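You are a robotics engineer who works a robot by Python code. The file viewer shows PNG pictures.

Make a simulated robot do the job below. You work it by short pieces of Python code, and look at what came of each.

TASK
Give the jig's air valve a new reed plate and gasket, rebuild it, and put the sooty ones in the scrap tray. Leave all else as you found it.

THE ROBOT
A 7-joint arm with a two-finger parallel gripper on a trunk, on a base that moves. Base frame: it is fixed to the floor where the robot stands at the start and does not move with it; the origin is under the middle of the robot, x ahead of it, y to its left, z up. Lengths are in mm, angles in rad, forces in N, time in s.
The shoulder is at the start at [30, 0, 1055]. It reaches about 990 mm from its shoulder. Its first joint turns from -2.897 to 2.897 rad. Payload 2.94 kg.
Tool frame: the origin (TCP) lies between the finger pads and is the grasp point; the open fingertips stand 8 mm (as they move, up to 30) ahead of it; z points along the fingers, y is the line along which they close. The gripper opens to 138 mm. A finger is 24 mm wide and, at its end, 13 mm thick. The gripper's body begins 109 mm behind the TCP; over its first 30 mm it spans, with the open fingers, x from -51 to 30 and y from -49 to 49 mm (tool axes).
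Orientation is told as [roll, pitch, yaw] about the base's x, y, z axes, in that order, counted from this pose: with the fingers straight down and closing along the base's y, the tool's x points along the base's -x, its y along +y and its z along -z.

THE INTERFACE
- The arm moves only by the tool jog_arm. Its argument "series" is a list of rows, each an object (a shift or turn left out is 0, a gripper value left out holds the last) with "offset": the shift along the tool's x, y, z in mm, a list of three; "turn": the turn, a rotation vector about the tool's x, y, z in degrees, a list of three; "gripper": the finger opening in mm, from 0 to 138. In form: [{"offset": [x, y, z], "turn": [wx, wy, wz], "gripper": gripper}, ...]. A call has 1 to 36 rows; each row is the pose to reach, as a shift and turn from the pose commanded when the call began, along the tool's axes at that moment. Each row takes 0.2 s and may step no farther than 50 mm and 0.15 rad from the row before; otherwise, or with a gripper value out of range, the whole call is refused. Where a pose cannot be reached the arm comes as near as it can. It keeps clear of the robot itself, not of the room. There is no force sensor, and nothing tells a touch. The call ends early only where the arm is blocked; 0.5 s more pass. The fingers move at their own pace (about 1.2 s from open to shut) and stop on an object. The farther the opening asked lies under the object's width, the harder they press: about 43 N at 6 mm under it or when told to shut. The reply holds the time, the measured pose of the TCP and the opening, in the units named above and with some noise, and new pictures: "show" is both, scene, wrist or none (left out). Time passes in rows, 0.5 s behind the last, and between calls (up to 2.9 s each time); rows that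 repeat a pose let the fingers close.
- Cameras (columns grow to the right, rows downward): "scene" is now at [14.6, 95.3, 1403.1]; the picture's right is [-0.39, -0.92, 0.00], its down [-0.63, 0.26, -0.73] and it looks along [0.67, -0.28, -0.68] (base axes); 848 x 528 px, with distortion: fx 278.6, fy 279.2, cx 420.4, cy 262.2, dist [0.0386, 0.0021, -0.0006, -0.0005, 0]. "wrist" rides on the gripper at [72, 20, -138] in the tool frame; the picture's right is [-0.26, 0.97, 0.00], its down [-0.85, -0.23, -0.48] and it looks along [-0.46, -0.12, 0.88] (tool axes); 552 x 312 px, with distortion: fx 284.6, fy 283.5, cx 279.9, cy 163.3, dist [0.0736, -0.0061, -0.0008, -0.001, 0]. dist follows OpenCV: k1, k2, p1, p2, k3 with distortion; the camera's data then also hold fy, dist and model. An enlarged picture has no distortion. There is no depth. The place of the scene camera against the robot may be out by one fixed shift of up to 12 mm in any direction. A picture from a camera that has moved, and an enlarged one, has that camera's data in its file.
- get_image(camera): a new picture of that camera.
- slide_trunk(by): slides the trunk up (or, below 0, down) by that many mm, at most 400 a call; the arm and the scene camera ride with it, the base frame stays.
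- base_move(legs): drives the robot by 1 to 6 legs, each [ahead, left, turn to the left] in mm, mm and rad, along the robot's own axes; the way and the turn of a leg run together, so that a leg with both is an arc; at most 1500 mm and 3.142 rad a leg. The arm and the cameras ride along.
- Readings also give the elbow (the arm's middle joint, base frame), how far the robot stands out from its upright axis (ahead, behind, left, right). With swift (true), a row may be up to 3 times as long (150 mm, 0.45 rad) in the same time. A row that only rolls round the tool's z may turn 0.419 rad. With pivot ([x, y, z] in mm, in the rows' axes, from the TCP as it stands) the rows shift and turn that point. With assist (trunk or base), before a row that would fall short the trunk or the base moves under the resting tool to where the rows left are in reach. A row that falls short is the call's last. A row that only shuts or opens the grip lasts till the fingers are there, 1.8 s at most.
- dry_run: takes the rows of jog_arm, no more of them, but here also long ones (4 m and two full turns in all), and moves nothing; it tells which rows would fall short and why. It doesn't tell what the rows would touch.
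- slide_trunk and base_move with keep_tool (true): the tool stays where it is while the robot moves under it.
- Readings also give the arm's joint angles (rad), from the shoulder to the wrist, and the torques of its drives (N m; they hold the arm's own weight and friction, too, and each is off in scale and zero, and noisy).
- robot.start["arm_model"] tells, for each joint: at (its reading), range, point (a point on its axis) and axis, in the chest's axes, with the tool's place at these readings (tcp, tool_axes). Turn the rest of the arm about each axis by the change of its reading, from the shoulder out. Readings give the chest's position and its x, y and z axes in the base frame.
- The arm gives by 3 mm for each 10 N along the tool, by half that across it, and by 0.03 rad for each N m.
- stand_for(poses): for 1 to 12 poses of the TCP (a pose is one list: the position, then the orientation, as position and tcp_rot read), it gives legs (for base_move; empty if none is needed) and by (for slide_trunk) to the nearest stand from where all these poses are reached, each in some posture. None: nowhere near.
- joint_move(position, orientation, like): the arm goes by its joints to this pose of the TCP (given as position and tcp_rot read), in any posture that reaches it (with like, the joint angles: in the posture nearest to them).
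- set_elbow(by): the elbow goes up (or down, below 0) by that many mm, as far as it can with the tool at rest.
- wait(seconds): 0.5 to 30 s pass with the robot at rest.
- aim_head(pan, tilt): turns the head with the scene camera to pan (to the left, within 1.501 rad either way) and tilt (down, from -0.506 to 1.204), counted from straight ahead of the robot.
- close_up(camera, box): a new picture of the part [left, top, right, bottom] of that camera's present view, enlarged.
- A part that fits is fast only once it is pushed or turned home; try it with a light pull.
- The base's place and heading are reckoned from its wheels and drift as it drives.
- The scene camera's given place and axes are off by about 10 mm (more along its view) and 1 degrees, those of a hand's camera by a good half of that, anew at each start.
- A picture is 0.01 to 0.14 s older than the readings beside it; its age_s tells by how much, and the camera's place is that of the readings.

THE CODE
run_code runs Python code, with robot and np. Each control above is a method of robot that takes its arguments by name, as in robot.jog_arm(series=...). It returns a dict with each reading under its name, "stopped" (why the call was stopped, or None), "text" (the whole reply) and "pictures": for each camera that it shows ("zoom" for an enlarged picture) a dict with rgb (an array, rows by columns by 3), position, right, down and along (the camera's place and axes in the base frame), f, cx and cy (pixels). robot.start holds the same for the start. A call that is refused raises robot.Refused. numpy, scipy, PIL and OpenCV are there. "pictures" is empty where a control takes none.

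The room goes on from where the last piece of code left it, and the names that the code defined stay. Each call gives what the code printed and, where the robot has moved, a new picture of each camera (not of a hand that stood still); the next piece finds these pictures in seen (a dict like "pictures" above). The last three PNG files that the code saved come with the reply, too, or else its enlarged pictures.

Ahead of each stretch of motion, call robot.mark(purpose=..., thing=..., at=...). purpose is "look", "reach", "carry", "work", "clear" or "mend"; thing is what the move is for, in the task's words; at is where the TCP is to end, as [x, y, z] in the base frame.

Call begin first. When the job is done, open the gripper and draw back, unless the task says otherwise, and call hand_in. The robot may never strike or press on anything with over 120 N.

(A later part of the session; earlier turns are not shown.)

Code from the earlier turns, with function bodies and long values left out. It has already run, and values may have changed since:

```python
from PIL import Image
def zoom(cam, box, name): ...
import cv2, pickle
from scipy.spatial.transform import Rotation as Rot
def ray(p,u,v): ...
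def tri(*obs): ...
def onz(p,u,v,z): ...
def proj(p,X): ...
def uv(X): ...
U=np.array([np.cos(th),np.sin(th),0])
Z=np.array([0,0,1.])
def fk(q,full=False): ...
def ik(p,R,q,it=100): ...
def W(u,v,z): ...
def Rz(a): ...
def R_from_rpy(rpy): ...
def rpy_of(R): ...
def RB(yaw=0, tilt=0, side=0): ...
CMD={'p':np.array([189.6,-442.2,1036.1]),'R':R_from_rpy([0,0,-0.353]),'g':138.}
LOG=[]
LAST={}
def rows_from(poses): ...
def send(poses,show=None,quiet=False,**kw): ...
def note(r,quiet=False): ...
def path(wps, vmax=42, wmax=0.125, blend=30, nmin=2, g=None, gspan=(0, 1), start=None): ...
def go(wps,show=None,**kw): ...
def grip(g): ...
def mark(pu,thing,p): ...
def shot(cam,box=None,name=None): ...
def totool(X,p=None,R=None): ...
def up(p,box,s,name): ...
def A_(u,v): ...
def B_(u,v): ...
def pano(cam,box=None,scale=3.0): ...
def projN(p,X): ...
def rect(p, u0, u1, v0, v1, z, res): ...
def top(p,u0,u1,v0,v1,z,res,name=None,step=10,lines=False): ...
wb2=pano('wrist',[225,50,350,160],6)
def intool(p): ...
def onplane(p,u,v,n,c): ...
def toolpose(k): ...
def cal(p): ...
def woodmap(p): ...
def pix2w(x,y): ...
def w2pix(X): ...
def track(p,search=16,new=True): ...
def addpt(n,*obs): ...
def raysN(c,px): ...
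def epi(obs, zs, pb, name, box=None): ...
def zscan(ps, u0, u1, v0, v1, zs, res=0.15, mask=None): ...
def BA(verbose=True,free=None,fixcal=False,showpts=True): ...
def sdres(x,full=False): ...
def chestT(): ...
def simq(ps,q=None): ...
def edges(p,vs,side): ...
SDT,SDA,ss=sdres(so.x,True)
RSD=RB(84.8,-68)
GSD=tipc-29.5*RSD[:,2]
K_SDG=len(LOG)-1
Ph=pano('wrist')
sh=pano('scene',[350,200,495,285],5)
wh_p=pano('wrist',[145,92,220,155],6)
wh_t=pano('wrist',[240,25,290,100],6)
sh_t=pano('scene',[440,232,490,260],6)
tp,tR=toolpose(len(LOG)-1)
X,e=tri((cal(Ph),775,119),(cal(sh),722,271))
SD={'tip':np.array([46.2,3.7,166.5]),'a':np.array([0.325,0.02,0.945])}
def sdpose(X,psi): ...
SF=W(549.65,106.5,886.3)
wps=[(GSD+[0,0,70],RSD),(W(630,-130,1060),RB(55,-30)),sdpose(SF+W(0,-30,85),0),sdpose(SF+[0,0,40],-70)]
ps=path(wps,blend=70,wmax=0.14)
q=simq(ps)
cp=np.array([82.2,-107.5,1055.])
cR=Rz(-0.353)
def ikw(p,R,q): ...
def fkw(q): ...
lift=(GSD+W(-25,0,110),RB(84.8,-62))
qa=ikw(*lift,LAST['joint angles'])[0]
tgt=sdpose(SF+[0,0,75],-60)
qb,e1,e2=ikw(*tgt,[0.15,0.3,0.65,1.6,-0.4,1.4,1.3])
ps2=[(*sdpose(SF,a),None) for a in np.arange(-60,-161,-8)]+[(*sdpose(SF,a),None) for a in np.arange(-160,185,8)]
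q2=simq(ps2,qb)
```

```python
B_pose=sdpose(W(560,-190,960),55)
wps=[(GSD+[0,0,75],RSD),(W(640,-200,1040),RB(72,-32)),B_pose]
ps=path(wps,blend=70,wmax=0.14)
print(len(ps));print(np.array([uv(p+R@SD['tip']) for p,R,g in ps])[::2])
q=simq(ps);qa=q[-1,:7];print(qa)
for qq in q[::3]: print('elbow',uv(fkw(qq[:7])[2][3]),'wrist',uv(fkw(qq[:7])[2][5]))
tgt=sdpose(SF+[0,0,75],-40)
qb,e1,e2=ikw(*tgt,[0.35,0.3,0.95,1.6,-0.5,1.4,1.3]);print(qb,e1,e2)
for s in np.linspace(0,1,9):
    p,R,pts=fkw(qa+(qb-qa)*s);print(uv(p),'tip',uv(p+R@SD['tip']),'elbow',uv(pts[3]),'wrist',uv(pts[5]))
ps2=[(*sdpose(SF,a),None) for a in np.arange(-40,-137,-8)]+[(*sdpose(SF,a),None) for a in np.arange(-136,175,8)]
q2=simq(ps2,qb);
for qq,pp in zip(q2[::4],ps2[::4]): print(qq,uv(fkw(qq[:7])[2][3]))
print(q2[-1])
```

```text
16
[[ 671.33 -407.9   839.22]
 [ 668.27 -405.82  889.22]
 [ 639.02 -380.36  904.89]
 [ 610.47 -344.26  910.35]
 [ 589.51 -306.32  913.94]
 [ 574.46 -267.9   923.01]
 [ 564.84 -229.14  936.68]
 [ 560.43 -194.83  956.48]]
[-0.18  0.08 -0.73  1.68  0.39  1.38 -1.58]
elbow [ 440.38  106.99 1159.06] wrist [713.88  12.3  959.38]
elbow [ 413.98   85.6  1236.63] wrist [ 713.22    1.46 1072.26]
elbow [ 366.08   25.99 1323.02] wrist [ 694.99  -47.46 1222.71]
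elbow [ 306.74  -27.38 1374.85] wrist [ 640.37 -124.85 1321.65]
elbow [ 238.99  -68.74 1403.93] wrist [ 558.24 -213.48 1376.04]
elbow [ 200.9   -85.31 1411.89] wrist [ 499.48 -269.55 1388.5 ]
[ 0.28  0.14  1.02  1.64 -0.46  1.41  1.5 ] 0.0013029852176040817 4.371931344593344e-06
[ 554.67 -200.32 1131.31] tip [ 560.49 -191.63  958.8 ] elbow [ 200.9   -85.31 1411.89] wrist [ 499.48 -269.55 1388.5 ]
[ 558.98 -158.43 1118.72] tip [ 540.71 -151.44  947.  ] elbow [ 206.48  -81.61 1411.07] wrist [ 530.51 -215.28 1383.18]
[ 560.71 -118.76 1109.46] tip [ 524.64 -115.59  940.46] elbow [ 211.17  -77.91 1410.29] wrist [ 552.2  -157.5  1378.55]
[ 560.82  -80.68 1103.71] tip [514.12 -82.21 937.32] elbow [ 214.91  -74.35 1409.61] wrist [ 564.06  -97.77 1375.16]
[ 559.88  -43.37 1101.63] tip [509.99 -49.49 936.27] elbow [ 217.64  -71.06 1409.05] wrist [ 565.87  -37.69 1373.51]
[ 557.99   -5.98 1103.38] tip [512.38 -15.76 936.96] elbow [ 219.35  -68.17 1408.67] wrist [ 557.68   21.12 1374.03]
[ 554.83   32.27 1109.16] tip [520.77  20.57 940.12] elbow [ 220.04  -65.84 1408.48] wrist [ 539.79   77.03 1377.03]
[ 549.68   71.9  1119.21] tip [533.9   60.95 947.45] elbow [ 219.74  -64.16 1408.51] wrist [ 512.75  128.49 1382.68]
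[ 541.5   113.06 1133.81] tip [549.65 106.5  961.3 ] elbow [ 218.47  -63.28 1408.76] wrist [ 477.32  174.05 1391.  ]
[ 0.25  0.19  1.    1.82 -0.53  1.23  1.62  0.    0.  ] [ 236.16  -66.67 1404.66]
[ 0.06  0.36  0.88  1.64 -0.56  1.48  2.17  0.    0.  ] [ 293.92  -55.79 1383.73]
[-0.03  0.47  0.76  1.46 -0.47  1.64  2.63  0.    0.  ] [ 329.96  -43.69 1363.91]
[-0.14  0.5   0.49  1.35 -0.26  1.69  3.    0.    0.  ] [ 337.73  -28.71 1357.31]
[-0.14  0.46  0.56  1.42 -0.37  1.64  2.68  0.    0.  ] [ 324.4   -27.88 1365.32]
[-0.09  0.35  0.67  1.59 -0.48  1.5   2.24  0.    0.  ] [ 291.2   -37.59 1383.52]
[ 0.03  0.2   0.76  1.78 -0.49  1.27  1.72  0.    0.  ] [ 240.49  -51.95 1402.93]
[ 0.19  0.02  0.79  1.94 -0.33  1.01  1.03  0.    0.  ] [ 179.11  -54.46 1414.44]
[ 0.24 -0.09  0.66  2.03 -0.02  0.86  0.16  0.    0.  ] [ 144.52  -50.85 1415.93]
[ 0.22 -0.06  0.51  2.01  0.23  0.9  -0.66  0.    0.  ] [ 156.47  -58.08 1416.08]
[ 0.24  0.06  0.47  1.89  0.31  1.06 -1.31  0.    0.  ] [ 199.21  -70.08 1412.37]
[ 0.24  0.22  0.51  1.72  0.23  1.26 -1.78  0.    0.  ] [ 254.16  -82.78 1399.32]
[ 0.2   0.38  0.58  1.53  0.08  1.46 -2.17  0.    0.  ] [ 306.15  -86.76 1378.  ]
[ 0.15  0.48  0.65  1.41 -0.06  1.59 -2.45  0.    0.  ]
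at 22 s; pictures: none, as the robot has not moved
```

```python
B_pose=sdpose(W(560,-190,975),55)
wps=[(GSD+[0,0,75],RSD),(W(640,-200,1045),RB(72,-32)),B_pose]
psB=path(wps,blend=70,wmax=0.14);qa=simq(psB)[-1,:7]
tgt=sdpose(SF+[0,0,85],-40)
for seed in ([0.7,0.45,1.3,1.6,-0.6,1.4,1.3],[0.55,0.35,1.2,1.6,-0.6,1.4,1.3]):
    qb,e1,e2=ikw(*tgt,seed);print('==',qb,e1,e2)
    for s in np.linspace(0,1,7):
        p,R,pts=fkw(qa+(qb-qa)*s);print(uv(p),'tip',uv(p+R@SD['tip']),'elbow',uv(pts[3]))
    ps2=[(*sdpose(SF,a),None) for a in np.arange(-40,-121,-8)]+[(*sdpose(SF,a),None) for a in np.arange(-120,215,8)]
    q2=simq(ps2,qb);
    for qq,a in zip(q2[::5],np.r_[np.arange(-40,-121,-8),np.arange(-120,215,8)][::5]): print(a,qq,uv(fkw(qq[:7])[2][3]))
    print(q2[-1])
```

```text
== [ 0.5   0.25  1.36  1.62 -0.58  1.5   1.6 ] 0.00037678237254126274 1.2330973879995883e-06
[ 554.67 -200.32 1146.31] tip [ 560.49 -191.63  973.8 ] elbow [ 200.09  -85.34 1412.01]
[ 558.57 -141.95 1120.36] tip [ 527.35 -138.27  950.41] elbow [ 214.22  -80.41 1409.66]
[ 558.01  -89.31 1102.54] tip [503.93 -94.15 938.46] elbow [ 226.19  -77.32 1407.14]
[ 556.08  -39.75 1094.4 ] tip [494.96 -52.92 933.28] elbow [ 235.53  -76.43 1404.85]
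[ 553.78    9.54 1097.38] tip [501.39  -8.74 933.7 ] elbow [ 241.89  -78.06 1403.11]
[ 549.92   60.47 1113.2 ] tip [521.37  43.37 943.6 ] elbow [ 245.05  -82.45 1402.11]
[ 541.5   113.06 1143.81] tip [549.65 106.5  971.3 ] elbow [ 244.9   -89.8  1401.86]
-40 [ 0.46  0.31  1.3   1.82 -0.66  1.3   1.73  0.    0.  ] [ 264.57  -95.35 1395.21]
-80 [ 0.15  0.46  1.03  1.59 -0.63  1.57  2.36  0.    0.  ] [ 322.38  -69.06 1369.65]
-120 [ 0.05  0.56  0.86  1.39 -0.48  1.71  2.91  0.    0.  ] [ 353.91  -56.85 1349.18]
-88 [ 0.11  0.48  0.99  1.54 -0.6   1.61  2.48  0.    0.  ] [ 330.63  -64.82 1364.75]
-48 [ 0.36  0.34  1.22  1.78 -0.66  1.36  1.86  0.    0.  ] [ 276.66  -88.71 1391.08]
-8 [ 0.98  0.25  1.72  1.97 -0.59  1.07  1.11  0.    0.  ] [ 218.51 -122.03 1405.39]
32 [ 1.08  0.61  1.9   2.03 -0.77  1.09  0.53  0.    0.  ] [ 266.49 -231.35 1355.95]
72 [ 0.96  0.93  1.91  1.93 -0.83  1.28 -0.17  0.    0.  ] [ 331.61 -285.64 1279.1 ]
112 [ 0.77  1.13  1.9   1.72 -0.83  1.57 -0.85  0.    0.  ] [ 397.15 -272.03 1219.27]
152 [ 0.54  1.22  1.89  1.48 -0.88  1.87 -1.48  0.    0.  ] [ 447.67 -216.11 1189.42]
192 [ 0.37  1.12  1.74  1.34 -0.87  2.01 -2.19  0.    0.  ] [ 456.26 -157.75 1216.65]
[ 0.32  1.05  1.64  1.33 -0.85  2.01 -2.49  0.    0.  ]
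== [ 0.45  0.2   1.26  1.62 -0.53  1.47  1.56] 0.0011183736865561505 2.330184147469384e-06
[ 554.67 -200.32 1146.31] tip [ 560.49 -191.63  973.8 ] elbow [ 200.09  -85.34 1412.01]
[ 559.38 -143.37 1124.1 ] tip [ 530.86 -138.79  953.7 ] elbow [ 211.36  -80.54 1410.21]
[ 559.77  -91.11 1109.17] tip [510.05 -93.87 943.67] elbow [ 220.69  -76.83 1408.38]
[ 558.31  -41.38 1102.58] tip [502.03 -51.49 939.48] elbow [ 227.74  -74.55 1406.8 ]
[ 555.74    8.25 1105.32] tip [507.58  -6.69 940.01] elbow [ 232.3   -74.03 1405.69]
[ 550.99   59.59 1118.61] tip [525.01  44.91 948.38] elbow [ 234.26  -75.55 1405.19]
[ 541.5   113.06 1143.81] tip [549.65 106.5  971.3 ] elbow [ 233.58  -79.36 1405.31]
-40 [ 0.41  0.26  1.21  1.82 -0.61  1.28  1.69  0.    0.  ] [ 253.88  -85.16 1399.33]
-80 [ 0.12  0.44  0.98  1.59 -0.6   1.56  2.34  0.    0.  ] [ 317.15  -64.24 1372.46]
-120 [ 0.02  0.54  0.82  1.39 -0.46  1.7   2.89  0.    0.  ] [ 350.27  -52.72 1351.5 ]
-88 [ 0.09  0.47  0.94  1.54 -0.58  1.6   2.46  0.    0.  ] [ 325.87  -60.31 1367.42]
-48 [ 0.33  0.3   1.15  1.78 -0.62  1.34  1.83  0.    0.  ] [ 268.99  -81.6  1394.26]
-8 [ 1.11  0.1   1.75  1.97 -0.41  0.99  0.96  0.    0.  ] [ 187.8   -84.78 1413.74]
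32 [ 1.14  0.52  1.89  2.03 -0.67  1.02  0.44  0.    0.  ] [ 244.34 -211.68 1373.37]
72 [ 1.    0.85  1.87  1.93 -0.75  1.22 -0.23  0.    0.  ] [ 314.53 -276.31 1300.39]
112 [ 0.79  1.06  1.85  1.72 -0.77  1.52 -0.89  0.    0.  ] [ 385.74 -269.99 1237.86]
152 [ 0.55  1.17  1.84  1.48 -0.83  1.83 -1.52  0.    0.  ] [ 440.27 -217.22 1203.93]
192 [ 0.37  1.12  1.74  1.34 -0.87  2.01 -2.19  0.    0.  ] [ 456.26 -157.75 1216.65]
[ 0.32  1.05  1.64  1.33 -0.85  2.01 -2.49  0.    0.  ]
at 22 s; pictures: none, as the robot has not moved
```

```python
tgt=sdpose(SF+[0,0,80],-40)
qb,e1,e2=ikw(*tgt,[0.35,0.3,0.95,1.6,-0.5,1.4,1.3])
mark('carry','screwdriver',sdpose(SF,-110)[0])
r=send(psB)
i1=shot('wrist',[225,10,315,110],'a.png')
print(r['finger_gap'],qb)
def jmove(p,R,like):
    r=robot.joint_move(position=[float(x) for x in p],orientation=[float(x) for x in rpy_of(R)],like=[float(x) for x in like])
    CMD['p']=np.array(p,float);CMD['R']=R;note(r);return r
if abs(r['finger_gap']-33)<1.5 and not r['stopped']:
    r=jmove(*tgt,qb)
    Pi=pano('wrist');Image.fromarray(Pi['rgb']).save('b.png')
    si=pano('scene',[255,215,375,340],5);Image.fromarray(si['rgb']).save('c.png')
```

```text
t 26.0 cmd [ 554.17 -198.69 1147.51] err [-2.02 -1.99  2.49] rot err [-0.14  0.12 -0.35] gap 33.1 
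  q [-0.18  0.07 -0.73  1.63  0.38  1.43 -1.55] tq [-0.19 -8.93 -0.1  -6.92  0.54 -0.06  0.06] elbow [ 197.76  -83.98 1414.6 ] trunk [-275.0, 179.0]
33.1 [ 0.28  0.14  1.02  1.63 -0.46  1.43  1.5 ]
Traceback (most recent call last):
  File "code43", line 12, in <module>
    r=jmove(*tgt,qb)
  File "code43", line 9, in jmove
    r=robot.joint_move(position=[float(x) for x in p],orientation=[float(x) for x in rpy_of(R)],like=[float(x) for x in like])
Refused: it found no way there; nothing moved
at 26 s; pictures: scene, wrist, a.png
```

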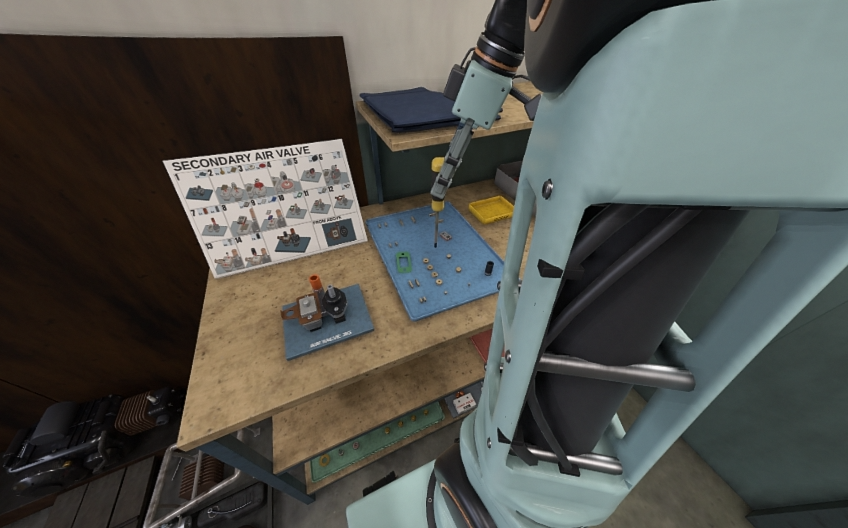

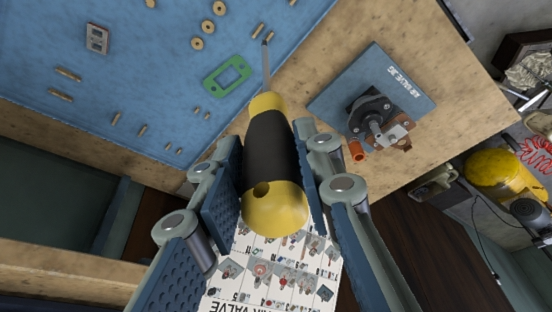

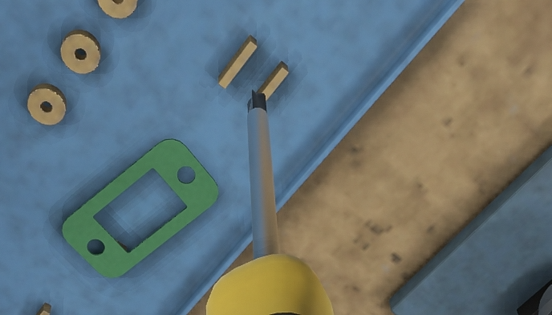

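```python
LOG[-1]['load']=4
Pi=pano('wrist');print(track(Pi,search=16))
inf=BA(free=[len(LOG)-1],fixcal=True,showpts=False)
Image.fromarray(Pi['rgb']).save('a.png')
si=pano('scene',[400,140,480,256],6);Image.fromarray(si['rgb']).save('b.png')
print(robot.dry_run(series=rows_from(path([tgt],wmax=0.14)))['text'])
```

```text
(70, 68)
 pose 10 [-1.14 -0.37  1.85] [-0.05  0.09 -0.25]
every row is in reach
at 26 s; pictures: scene, wrist, a.png, b.png
```

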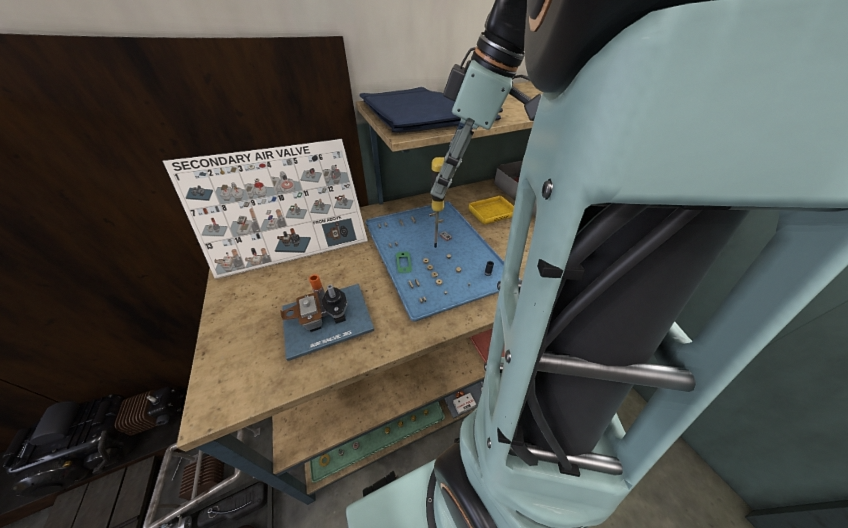

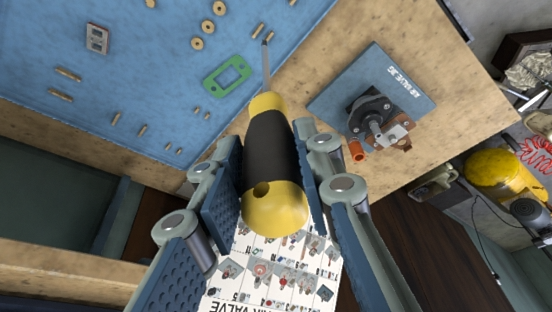

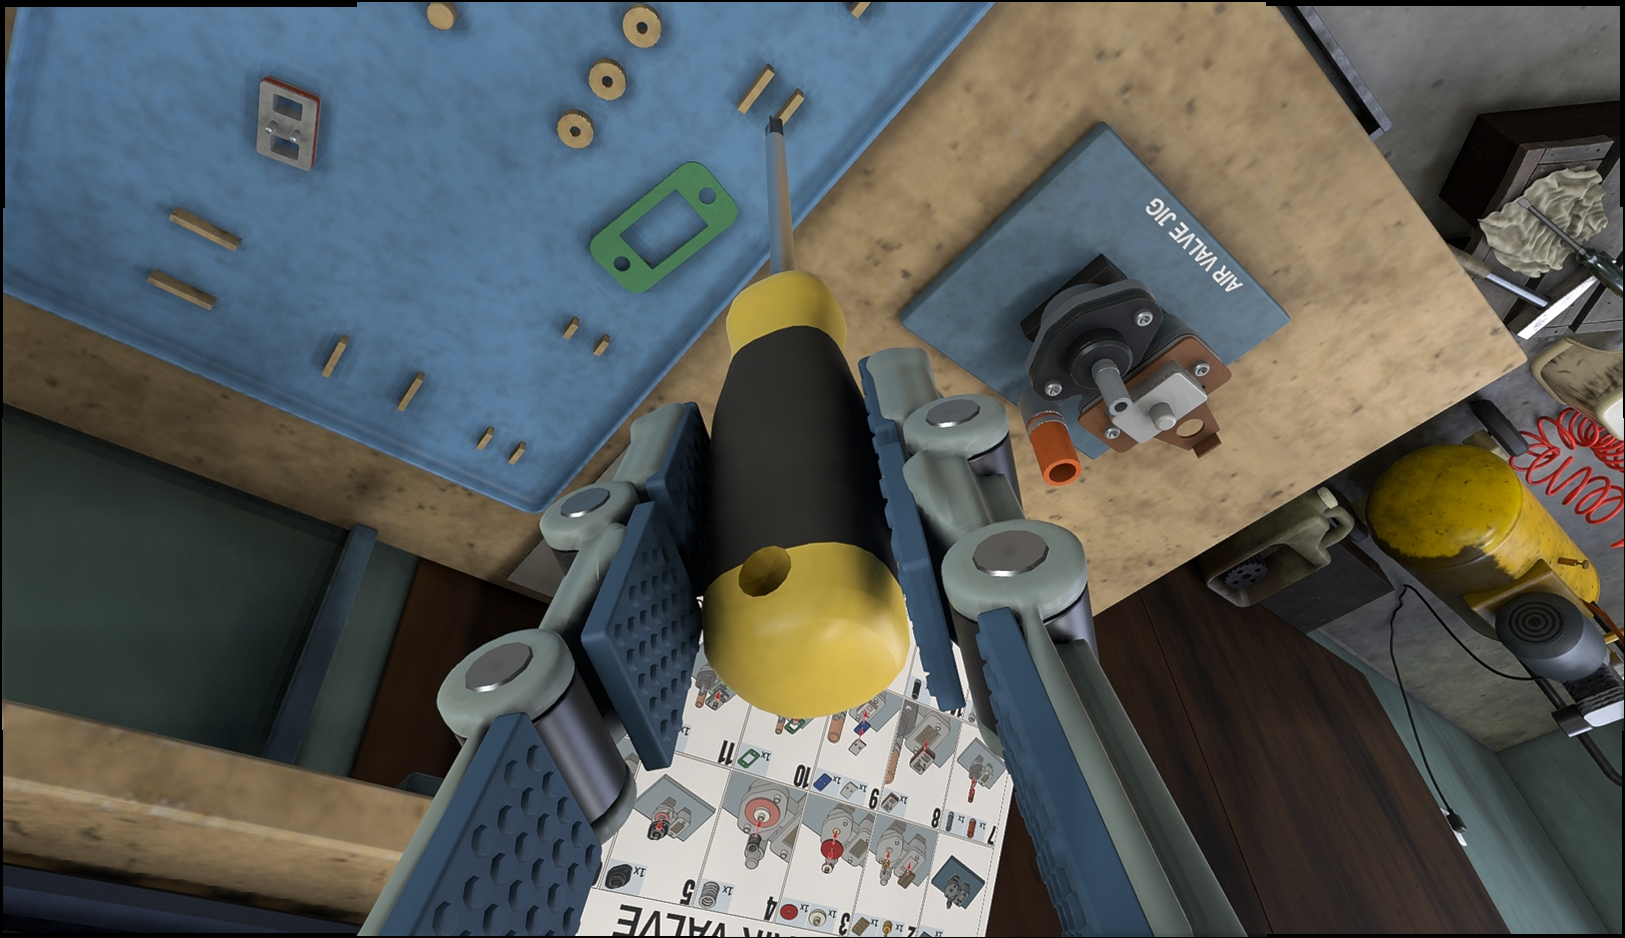

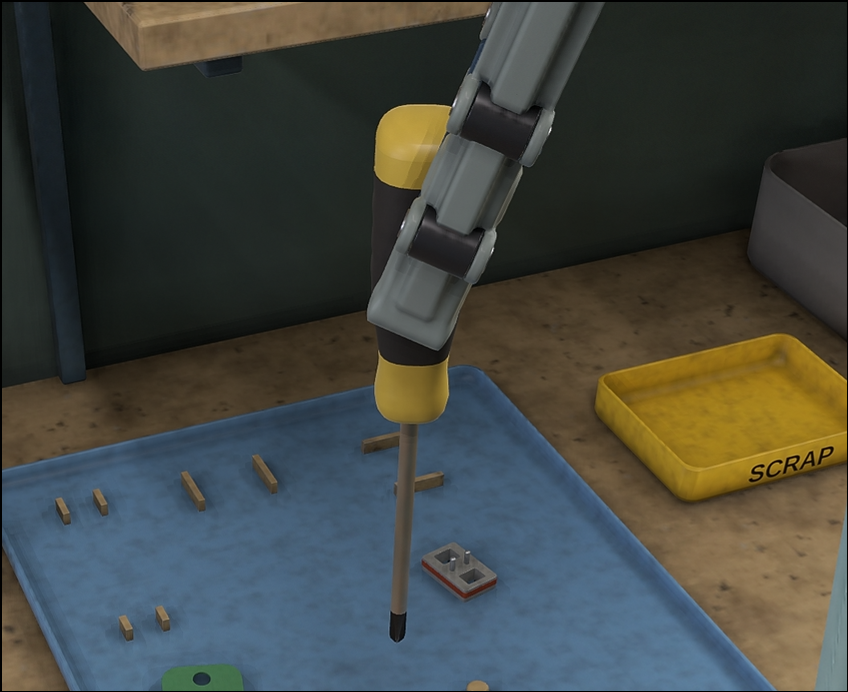

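```python
def plane2(c,a,b):
    o,d1=ray(c,*a);o,d2=ray(c,*b);n=np.cross(d1,d2);n/=np.linalg.norm(n);return n,n@o
def line2(p1,p2,near):
    d=np.cross(p1[0],p2[0]);d/=np.linalg.norm(d);X=np.linalg.solve(np.array([p1[0],p2[0],d]),[p1[1],p2[1],d@near]);return X,d
def line_ray(X,d,c,u,v):
    o,e=ray(c,u,v);s=np.linalg.lstsq(np.c_[d,-e],o-X,rcond=None)[0];return X+s[0]*d
wt=pano('wrist',[240,25,290,100],6);Image.fromarray(cv2.resize(wt['rgb'],None,fx=2,fy=2,interpolation=cv2.INTER_CUBIC)).save('a.png')
Image.fromarray(cv2.resize(si['rgb'][400:660,330:470],None,fx=4,fy=4,interpolation=cv2.INTER_CUBIC)).save('b.png')
X,d=line2(plane2(cal(Pi),(5,701),(428,798)),plane2(cal(si),(143,69),(484,20)),W(760,-200,1150));print('shelf lower edge',uv(X),uv(d),'corner',uv(line_ray(X,d,cal(si),143,69)))
X,e=tri((cal(Pi),1112,433),(cal(wb2),378,535));print('rear screw',uv(X),e)
addpt('screwF',(Pi,1202,370));addpt('screwR',(Pi,1144,318));addpt('gh1',(Pi,707.5,196));addpt('gh2',(Pi,622.5,263.5));addpt('ring3',(Pi,607,81));addpt('ring4',(Pi,575,131));addpt('ring2',(Pi,642,27))
```

```text
shelf lower edge [ 748.61 -199.95 1124.56] [-0.49  0.84  0.22] corner [ 723.73 -156.83 1135.78]
rear screw [609.6  106.61 886.41] [0.05, 0.05]
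at 26 s; pictures: a.png, b.png
```

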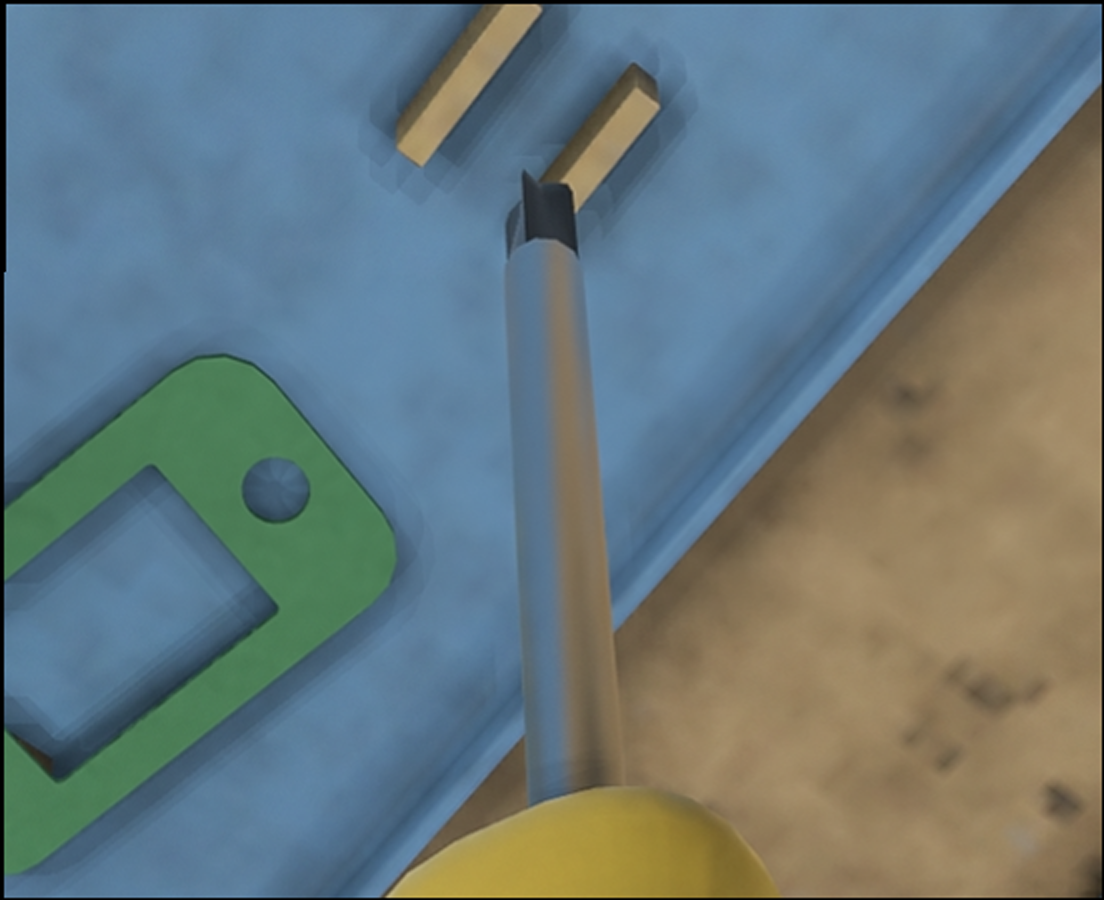

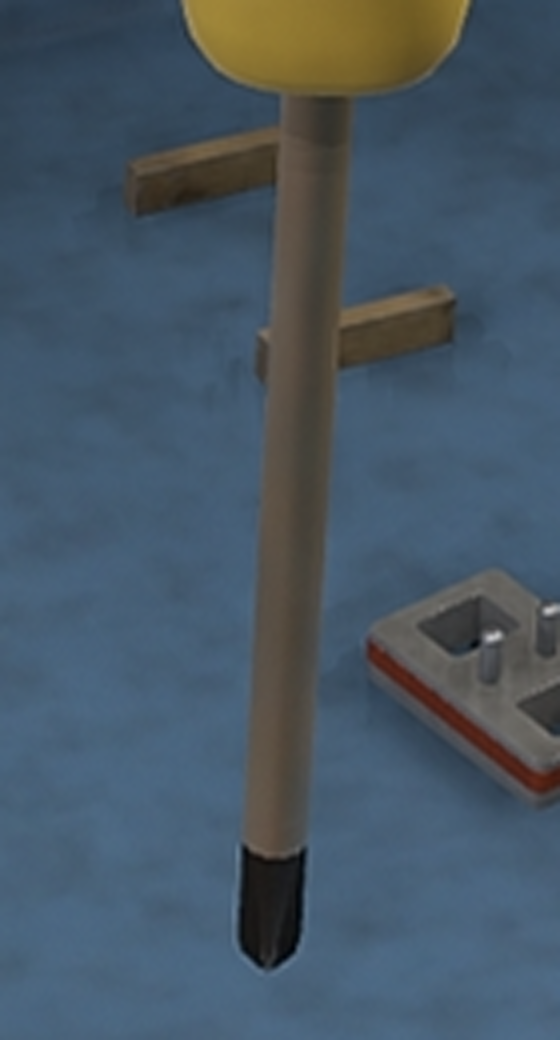

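```python
tp,tR=toolpose(len(LOG)-1)
X,d=line2(plane2(cal(wt),(271.2,129.8),(287,379.8)),plane2(cal(si),(398.5,610.9),(408.75,427.1)),tp)
if d[2]>0:d=-d
T=line_ray(X,d,cal(si),396.9,641.9);print('tip',totool(T,tp,tR),'axis',(tR.T@d).round(4).tolist(),uv(d)*100,'in wrist',projN(cal(wt),T)*2)
# cross-check with the lying view
tp9,tR9=toolpose(K_SDG);print('scene at grip',projN(cal(sh),tp9+tR9@totool(T,tp,tR)),'seen 723,271')
o1,d1=ray(cal(Pi),200,746);o2,d2=ray(cal(si),300,46.4);P2=np.array([U,Z])
s=np.linalg.solve(np.c_[P2@d1,-P2@d2],P2@(o2-o1));print('shelf lower edge',uv(o1+s[0]*d1),'corner',uv(onplane(cal(si),143,69,U,(o1+s[0]*d1)@U)))
```

```text
tip [ 46.87   3.26 167.7 ] axis [0.3211, 0.0217, 0.9468] [  -0.01    0.32 -100.  ] in wrist [537.29 178.74]
scene at grip [723.66 269.96] seen 723,271
shelf lower edge [ 774.24 -248.49 1113.09] corner [ 774.24 -172.34 1114.28]
at 26 s; pictures: none, as the robot has not moved
```

```python
SD['tip']=totool(T,tp,tR);SD['a']=tR.T@d
qa=np.array(LAST['joint angles'])
for psi,h,seed in [(-100,100,[0.1,0.45,0.9,1.4,-0.5,1.6,2.6]),(-100,100,[-0.1,0.45,0.6,1.4,-0.4,1.6,2.6]),(-70,100,[0.1,0.35,0.8,1.5,-0.5,1.5,2.1])]:
    tgt=sdpose(SF+[0,0,h],psi);qb,e1,e2=ikw(*tgt,seed);print('==',psi,qb,e1,e2)
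    for s in np.linspace(0,1,7):
        p,R,pts=fkw(qa+(qb-qa)*s);print(uv(p),'tip',uv(p+R@SD['tip']),'elbow',uv(pts[3]))
```

```text
== -100 [-0.    0.47  0.9   1.2  -0.53  1.91  2.53] 0.00035734009108097375 8.506479416257421e-07
[ 553.16 -201.48 1150.03] tip [ 558.83 -193.44  976.16] elbow [ 198.84  -85.9  1412.19]
[ 562.53 -135.54 1134.56] tip [ 521.75 -128.03  965.41] elbow [ 225.84  -75.63 1407.24]
[ 565.42  -76.47 1124.29] tip [496.69 -71.25 964.35] elbow [ 250.69  -66.18 1400.5 ]
[ 564.97  -22.36 1120.87] tip [488.52 -19.37 964.42] elbow [ 273.19  -58.01 1392.5 ]
[ 562.49   28.12 1125.29] tip [497.01  28.23 963.91] elbow [ 293.31  -51.56 1383.76]
[ 558.12   74.8  1138.26] tip [519.38  70.79 968.51] elbow [ 311.2   -47.24 1374.74]
[ 551.84  115.74 1160.2 ] tip [549.65 106.5  986.3 ] elbow [ 327.13  -45.45 1365.75]
== -100 [-0.15  0.41  0.64  1.2  -0.43  1.87  2.45] 0.0010401586045721953 2.2990609051982977e-06
[ 553.16 -201.48 1150.03] tip [ 558.83 -193.44  976.16] elbow [ 198.84  -85.9  1412.19]
[ 563.69 -139.43 1140.08] tip [ 527.21 -130.04  970.04] elbow [ 221.96  -75.68 1408.12]
[ 568.06  -82.16 1133.79] tip [505.96 -72.61 971.37] elbow [ 243.22  -65.17 1402.7 ]
[ 568.45  -28.48 1132.2 ] tip [499.06 -19.33 972.72] elbow [ 262.51  -54.73 1396.23]
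[ 565.8    22.51 1135.84] tip [506.26  29.11 972.31] elbow [ 279.81  -44.75 1389.06]
[ 560.28   70.91 1145.1 ] tip [524.9   71.38 974.58] elbow [ 295.22  -35.58 1381.47]
[ 551.84  115.74 1160.2 ] tip [549.65 106.5  986.3 ] elbow [ 308.96  -27.54 1373.73]
== -70 [ 0.02  0.31  0.85  1.38 -0.52  1.72  2.02] 0.00036093196522172773 9.688691976154043e-07
[ 553.16 -201.48 1150.03] tip [ 558.83 -193.44  976.16] elbow [ 198.84  -85.9  1412.19]
[ 560.32 -140.79 1135.14] tip [ 526.69 -135.35  964.34] elbow [ 216.2   -77.56 1409.31]
[ 562.39  -85.58 1125.81] tip [504.42 -85.31 961.58] elbow [ 231.81  -69.59 1405.81]
[ 561.88  -33.79 1122.96] tip [496.22 -38.61 961.72] elbow [ 245.52  -62.38 1401.96]
[ 559.6    16.56 1127.25] tip [502.59   7.75 962.92] elbow [ 257.34  -56.34 1398.06]
[ 555.02   66.49 1139.38] tip [521.83  55.79 968.75] elbow [ 267.35  -51.86 1394.36]
[ 546.93  115.6  1160.2 ] tip [549.65 106.5  986.3 ] elbow [ 275.76  -49.3  1391.02]
at 26 s; pictures: none, as the robot has not moved
```

```python
tgt=sdpose(SF+[0,0,100],-102);qb,e1,e2=ikw(*tgt,[0.1,0.45,0.9,1.4,-0.5,1.6,2.6])
mark('carry','screwdriver',sdpose(SF,-102)[0])
r=jmove(*tgt,qb)
r=go([sdpose(SF+[0,0,10],-102)],vmax=30)
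Pj=pano('wrist');Image.fromarray(Pj['rgb']).save('a.png')
wj=pano('wrist',[225,5,315,75],6);Image.fromarray(cv2.resize(wj['rgb'],None,fx=2,fy=2,interpolation=cv2.INTER_CUBIC)).save('b.png')
sj=pano('scene',[265,255,365,340],6);Image.fromarray(sj['rgb']).save('c.png')
```

```text
Traceback (most recent call last):
  File "code48", line 4, in <module>
    r=jmove(*tgt,qb)
  File "code43", line 9, in jmove
    r=robot.joint_move(position=[float(x) for x in p],orientation=[float(x) for x in rpy_of(R)],like=[float(x) for x in like])
Refused: it found no way there; nothing moved
at 26 s; pictures: scene, wrist
```

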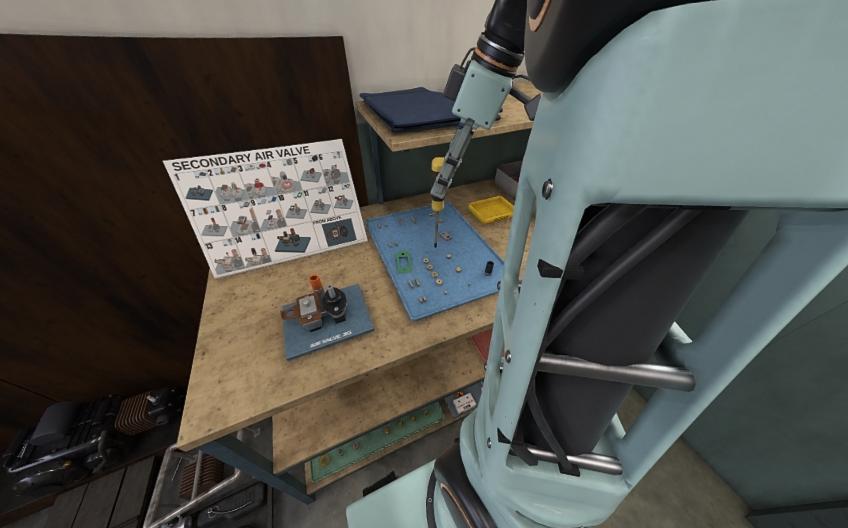

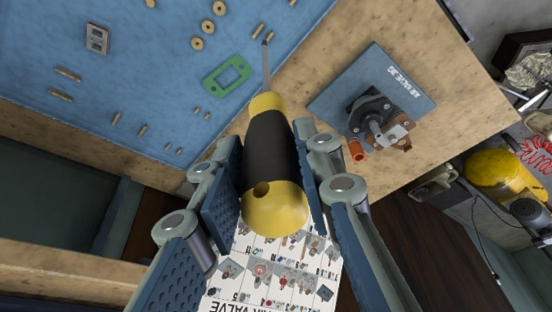

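```python
wps=[sdpose(W(535,-40,975),-20),sdpose(SF+W(-3,-8,70),-90),sdpose(SF+[0,0,10],-102)]
ps=path(wps,blend=50,wmax=0.14);print(len(ps))
test=ps[::3]+[ps[-1]]+[(*sdpose(SF,a),None) for a in np.arange(-102,190,12)]
print(len(test),robot.dry_run(series=rows_from(test))['text'])
q=simq(ps)
for qq in q[::3]: print(qq,uv(fkw(qq[:7])[2][3]))
```

```text
22
34 every row is in reach
[-0.19  0.05 -0.72  1.65  0.37  1.4  -1.51  0.    0.  ] [ 192.96  -86.01 1413.03]
[-0.31 -0.14 -0.58  1.82  0.16  1.2  -0.87  0.    0.  ] [ 129.25  -96.97 1415.44]
[-0.3  -0.23 -0.33  1.91 -0.04  1.12 -0.16  0.    0.  ] [  98.14  -98.07 1412.71]
[-0.27 -0.21 -0.08  1.91 -0.2   1.17  0.52  0.    0.  ] [ 103.52  -86.44 1414.01]
[-0.28 -0.1   0.1   1.81 -0.3   1.3   1.13  0.    0.  ] [ 142.63  -69.23 1416.56]
[-0.33  0.08  0.19  1.64 -0.34  1.47  1.66  0.    0.  ] [ 201.18  -45.89 1411.08]
[-0.42  0.28  0.2   1.45 -0.32  1.62  2.14  0.    0.  ] [ 261.88  -12.69 1391.64]
[-0.44  0.37  0.17  1.45 -0.27  1.58  2.41  0.    0.  ] [ 289.66    1.51 1377.67]
at 26 s; pictures: scene, wrist
```

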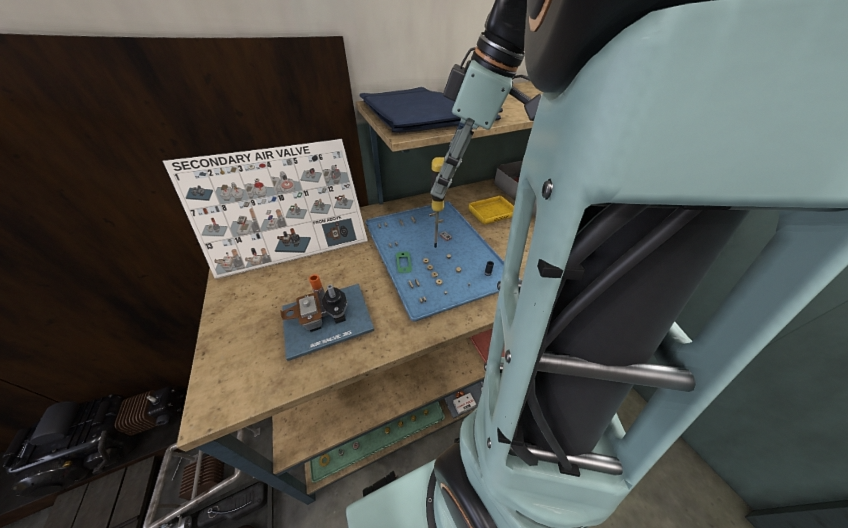

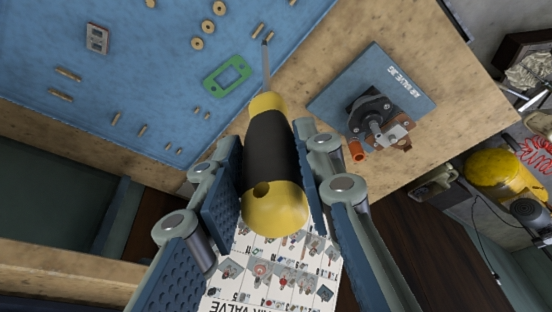

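```python
mark('carry','screwdriver',sdpose(SF,-102)[0])
r=send(ps)
Pj=pano('wrist');Image.fromarray(Pj['rgb']).save('a.png')
wj=pano('wrist',[225,5,315,75],6);Image.fromarray(cv2.resize(wj['rgb'],None,fx=2,fy=2,interpolation=cv2.INTER_CUBIC)).save('b.png')
sj=pano('scene',[265,255,365,340],6);Image.fromarray(sj['rgb']).save('c.png')
```

```text
t 31.2 cmd [ 552.16  115.66 1070.2 ] err [ 0.62 -0.93 -0.1 ] rot err [ 0.45 -0.02 -0.02] gap 33.1 
  q [-0.72  0.38 -0.23  1.44 -0.14  1.56  2.3 ] tq [  0.26 -14.9   -0.99  -6.34  -0.5    0.39   0.01] elbow [ 270.95   30.75 1377.9 ] trunk [-275.0, 179.0]
at 31 s; pictures: scene, wrist, a.png, b.png, c.png
```

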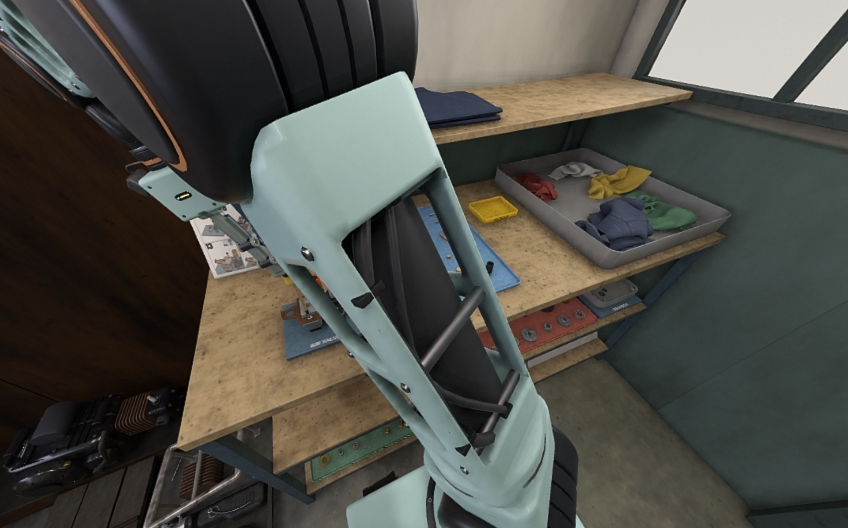

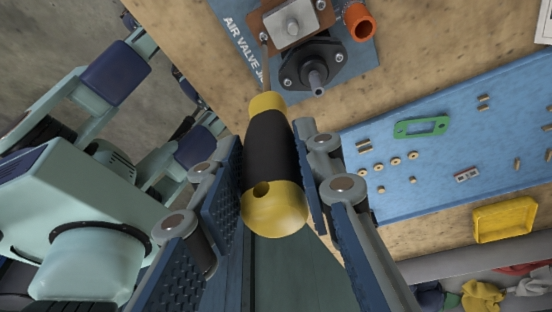

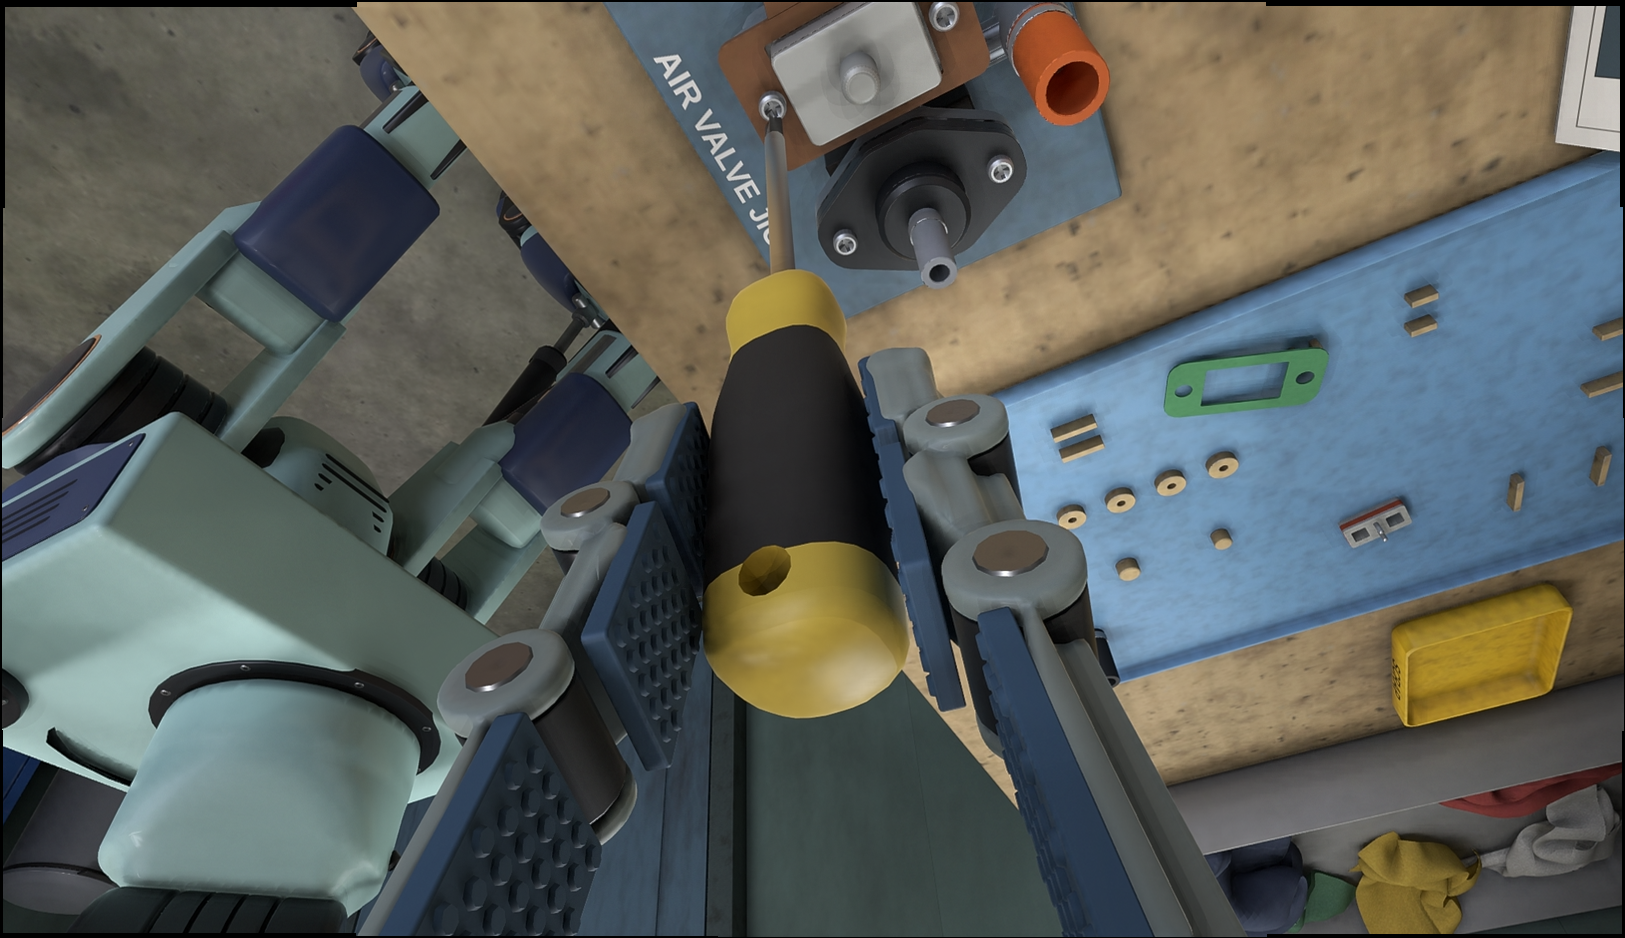

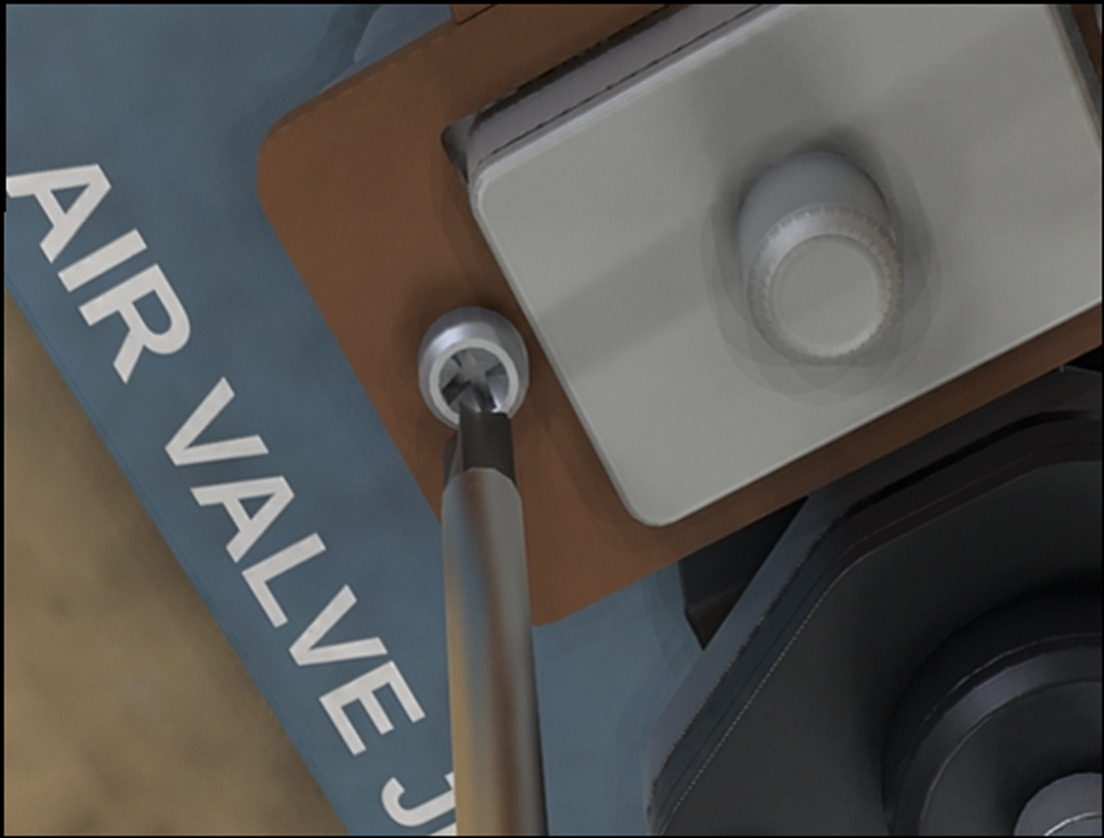

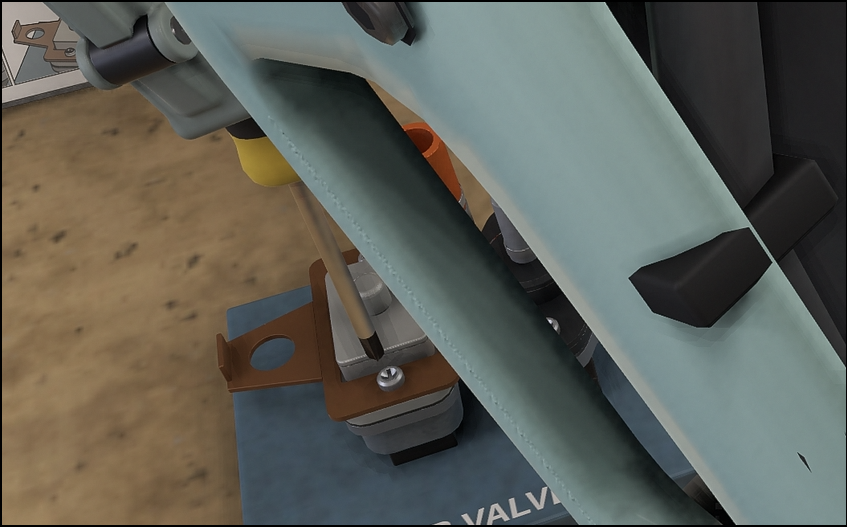

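```python
print(track(Pj,search=14))
def h2(x): return (x+.5)/2-.5
addpt('screwF',(wj,h2(473),h2(380)));addpt('screwB',(Pj,944,18),(wb2,378,535),(Pi,1112,433));addpt('screwR',(Pj,845,244))
addpt('ring1',(Pj,1072,519));addpt('ring2',(Pj,1120.5,502));addpt('ring3',(Pj,1171,486));addpt('ring4',(Pj,1223,468));addpt('gh1',(Pj,1184,390));addpt('gh2',(Pj,1305,378))
inf=BA()
tp,tR=toolpose(len(LOG)-1);T=tp+tR@SD['tip'];print('tip',uv(T),'wrist px',projN(cal(wj),T)*2,'scene px',projN(cal(sj),T),'screw scene px',projN(cal(sj),inf['screwF']))
print('screw ring by this view',uv(onz(cal(wj),h2(473),h2(380),886.4)))
```

```text
(129, 56)
mount [  68.81   23.56 -129.38] +- [0.26 0.11 0.4 ] [-0.29  0.04 -0.23] scene [  2.76  -1.07 -15.48] [0.35 0.59 0.12] table 819.52 +- 0.39 kx 13.21 py 0.78
{'img10': 0.24, 'img0': 0.49, 'img19': 0.21, 'img16': 0.47, 'img21': 0.33, 'img25': 0.36, 'img47': 0.35, 'img38': 0.29, 'img17': 0.36, 'img33': 0.47, 'img50': 0.28, 'img5': 0.52, 'img37': 0.22, 'img28': 0.25, 'img2': 0.84, 'img14': 0.17, 'img41': 0.21, 'img18': 0.5, 'hose': 1.33, 'screwF': 0.65, 'screwR': 0.88, 'hole': 0.7, 'ring1': 0.39, 'ring2': 0.47, 'ring3': 0.44, 'ring4': 0.51, 'bigpeg': 0.42, 'sdtip': 0.44, 'gh1': 0.41, 'gh2': 0.59, 'hose2': 0.11, 'screwB': 0.81, 'knuckle': 0.46, 'pads': 0.16, 'prior': 0.64, 'pose': 0.82}
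{(2, 'k1'): array([33.97, -7.79]), (2, 'k2'): array([ 34.99, -47.59]), (1, 'k1'): array([39.05, -7.79]), (1, 'k2'): array([ 40.08, -47.74]), (3, 'k1'): array([22.69, -8.76]), (3, 'k2'): array([ 23.7 , -48.63]), (7, 'k1'): array([39.75, -7.98]), (7, 'k2'): array([ 40.83, -47.86])}
 pose 5 [0.32 0.06 0.29] [-0.03  0.13 -0.01]
 pose 7 [ 0.29 -1.55 -0.57] [-0.21  0.01  0.06]
 pose 8 [-0.84  0.38 -0.32] [ 0.06 -0.22 -0.14]
 pose 9 [ 0.09 -0.67 -0.22] [ 0.02 -0.16 -0.1 ]
 pose 10 [-1.33 -0.64  1.95] [-0.06  0.11 -0.25]
 pose 11 [ 0.72 -0.19  0.08] [ 0.36 -0.02 -0.04]
  hose [578.45 106.33 933.1 ]
  screwF [549.22 106.29 886.64]
  screwR [549.21  50.41 885.97]
  hole [579.14 145.21 882.86]
  ring1 [ 581.04 -219.    829.05]
  ring2 [ 611.03 -218.89  828.98]
  ring3 [ 640.93 -219.    829.22]
  ring4 [ 670.77 -218.89  829.34]
  bigpeg [ 601.01 -289.1   831.22]
  sdtip [ 673.38 -409.87  828.88]
  gh1 [ 660.44 -149.14  826.29]
  gh2 [ 717.79 -164.55  833.48]
  hose2 [ 560.09 -361.04  863.06]
  screwB [609.08 106.08 886.5 ]
tip [550.03 107.36 896.33] wrist px [476.11 414.57] scene px [377.51 357.9 ] screw scene px [388.27 374.72]
screw ring by this view [549.3  106.16 886.4 ]
at 31 s; pictures: none, as the robot has not moved
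```

```python
SF=W(549.25,106.25,886.5);SB=W(609.15,106.15,886.5)
OFF=W(-0.3,-1.0,0)
def look_sd(n=''):
    w=pano('wrist',[230,12,305,62],6);s=pano('scene',[285,295,335,335],6)
    a=cv2.resize(w['rgb'],None,fx=2,fy=2,interpolation=cv2.INTER_CUBIC);b=cv2.resize(s['rgb'][150:380,280:560],None,fx=3,fy=3,interpolation=cv2.INTER_CUBIC)
    Image.fromarray(a).save('a%s.png'%n);Image.fromarray(b).save('b%s.png'%n);return w,s
mark('work','front screw',sdpose(SF,-102)[0])
r=go([sdpose(SF+OFF+[0,0,3],-102),sdpose(SF+OFF+[0,0,-2.5],-102)],vmax=3.5,blend=2)
wk,sk=look_sd()
```

```text
t 32.8 cmd [ 551.46  114.41 1057.9 ] err [0.25 0.04 0.7 ] rot err [ 0.26 -0.22  0.08] gap 33.1 
  q [-0.72  0.38 -0.23  1.48 -0.14  1.53  2.31] tq [  0.35 -13.9   -0.71  -6.32  -0.38   0.46  -0.05] elbow [ 270.46   30.04 1380.  ] trunk [-275.0, 179.0]
at 33 s; pictures: scene, wrist, a.png, b.png
```

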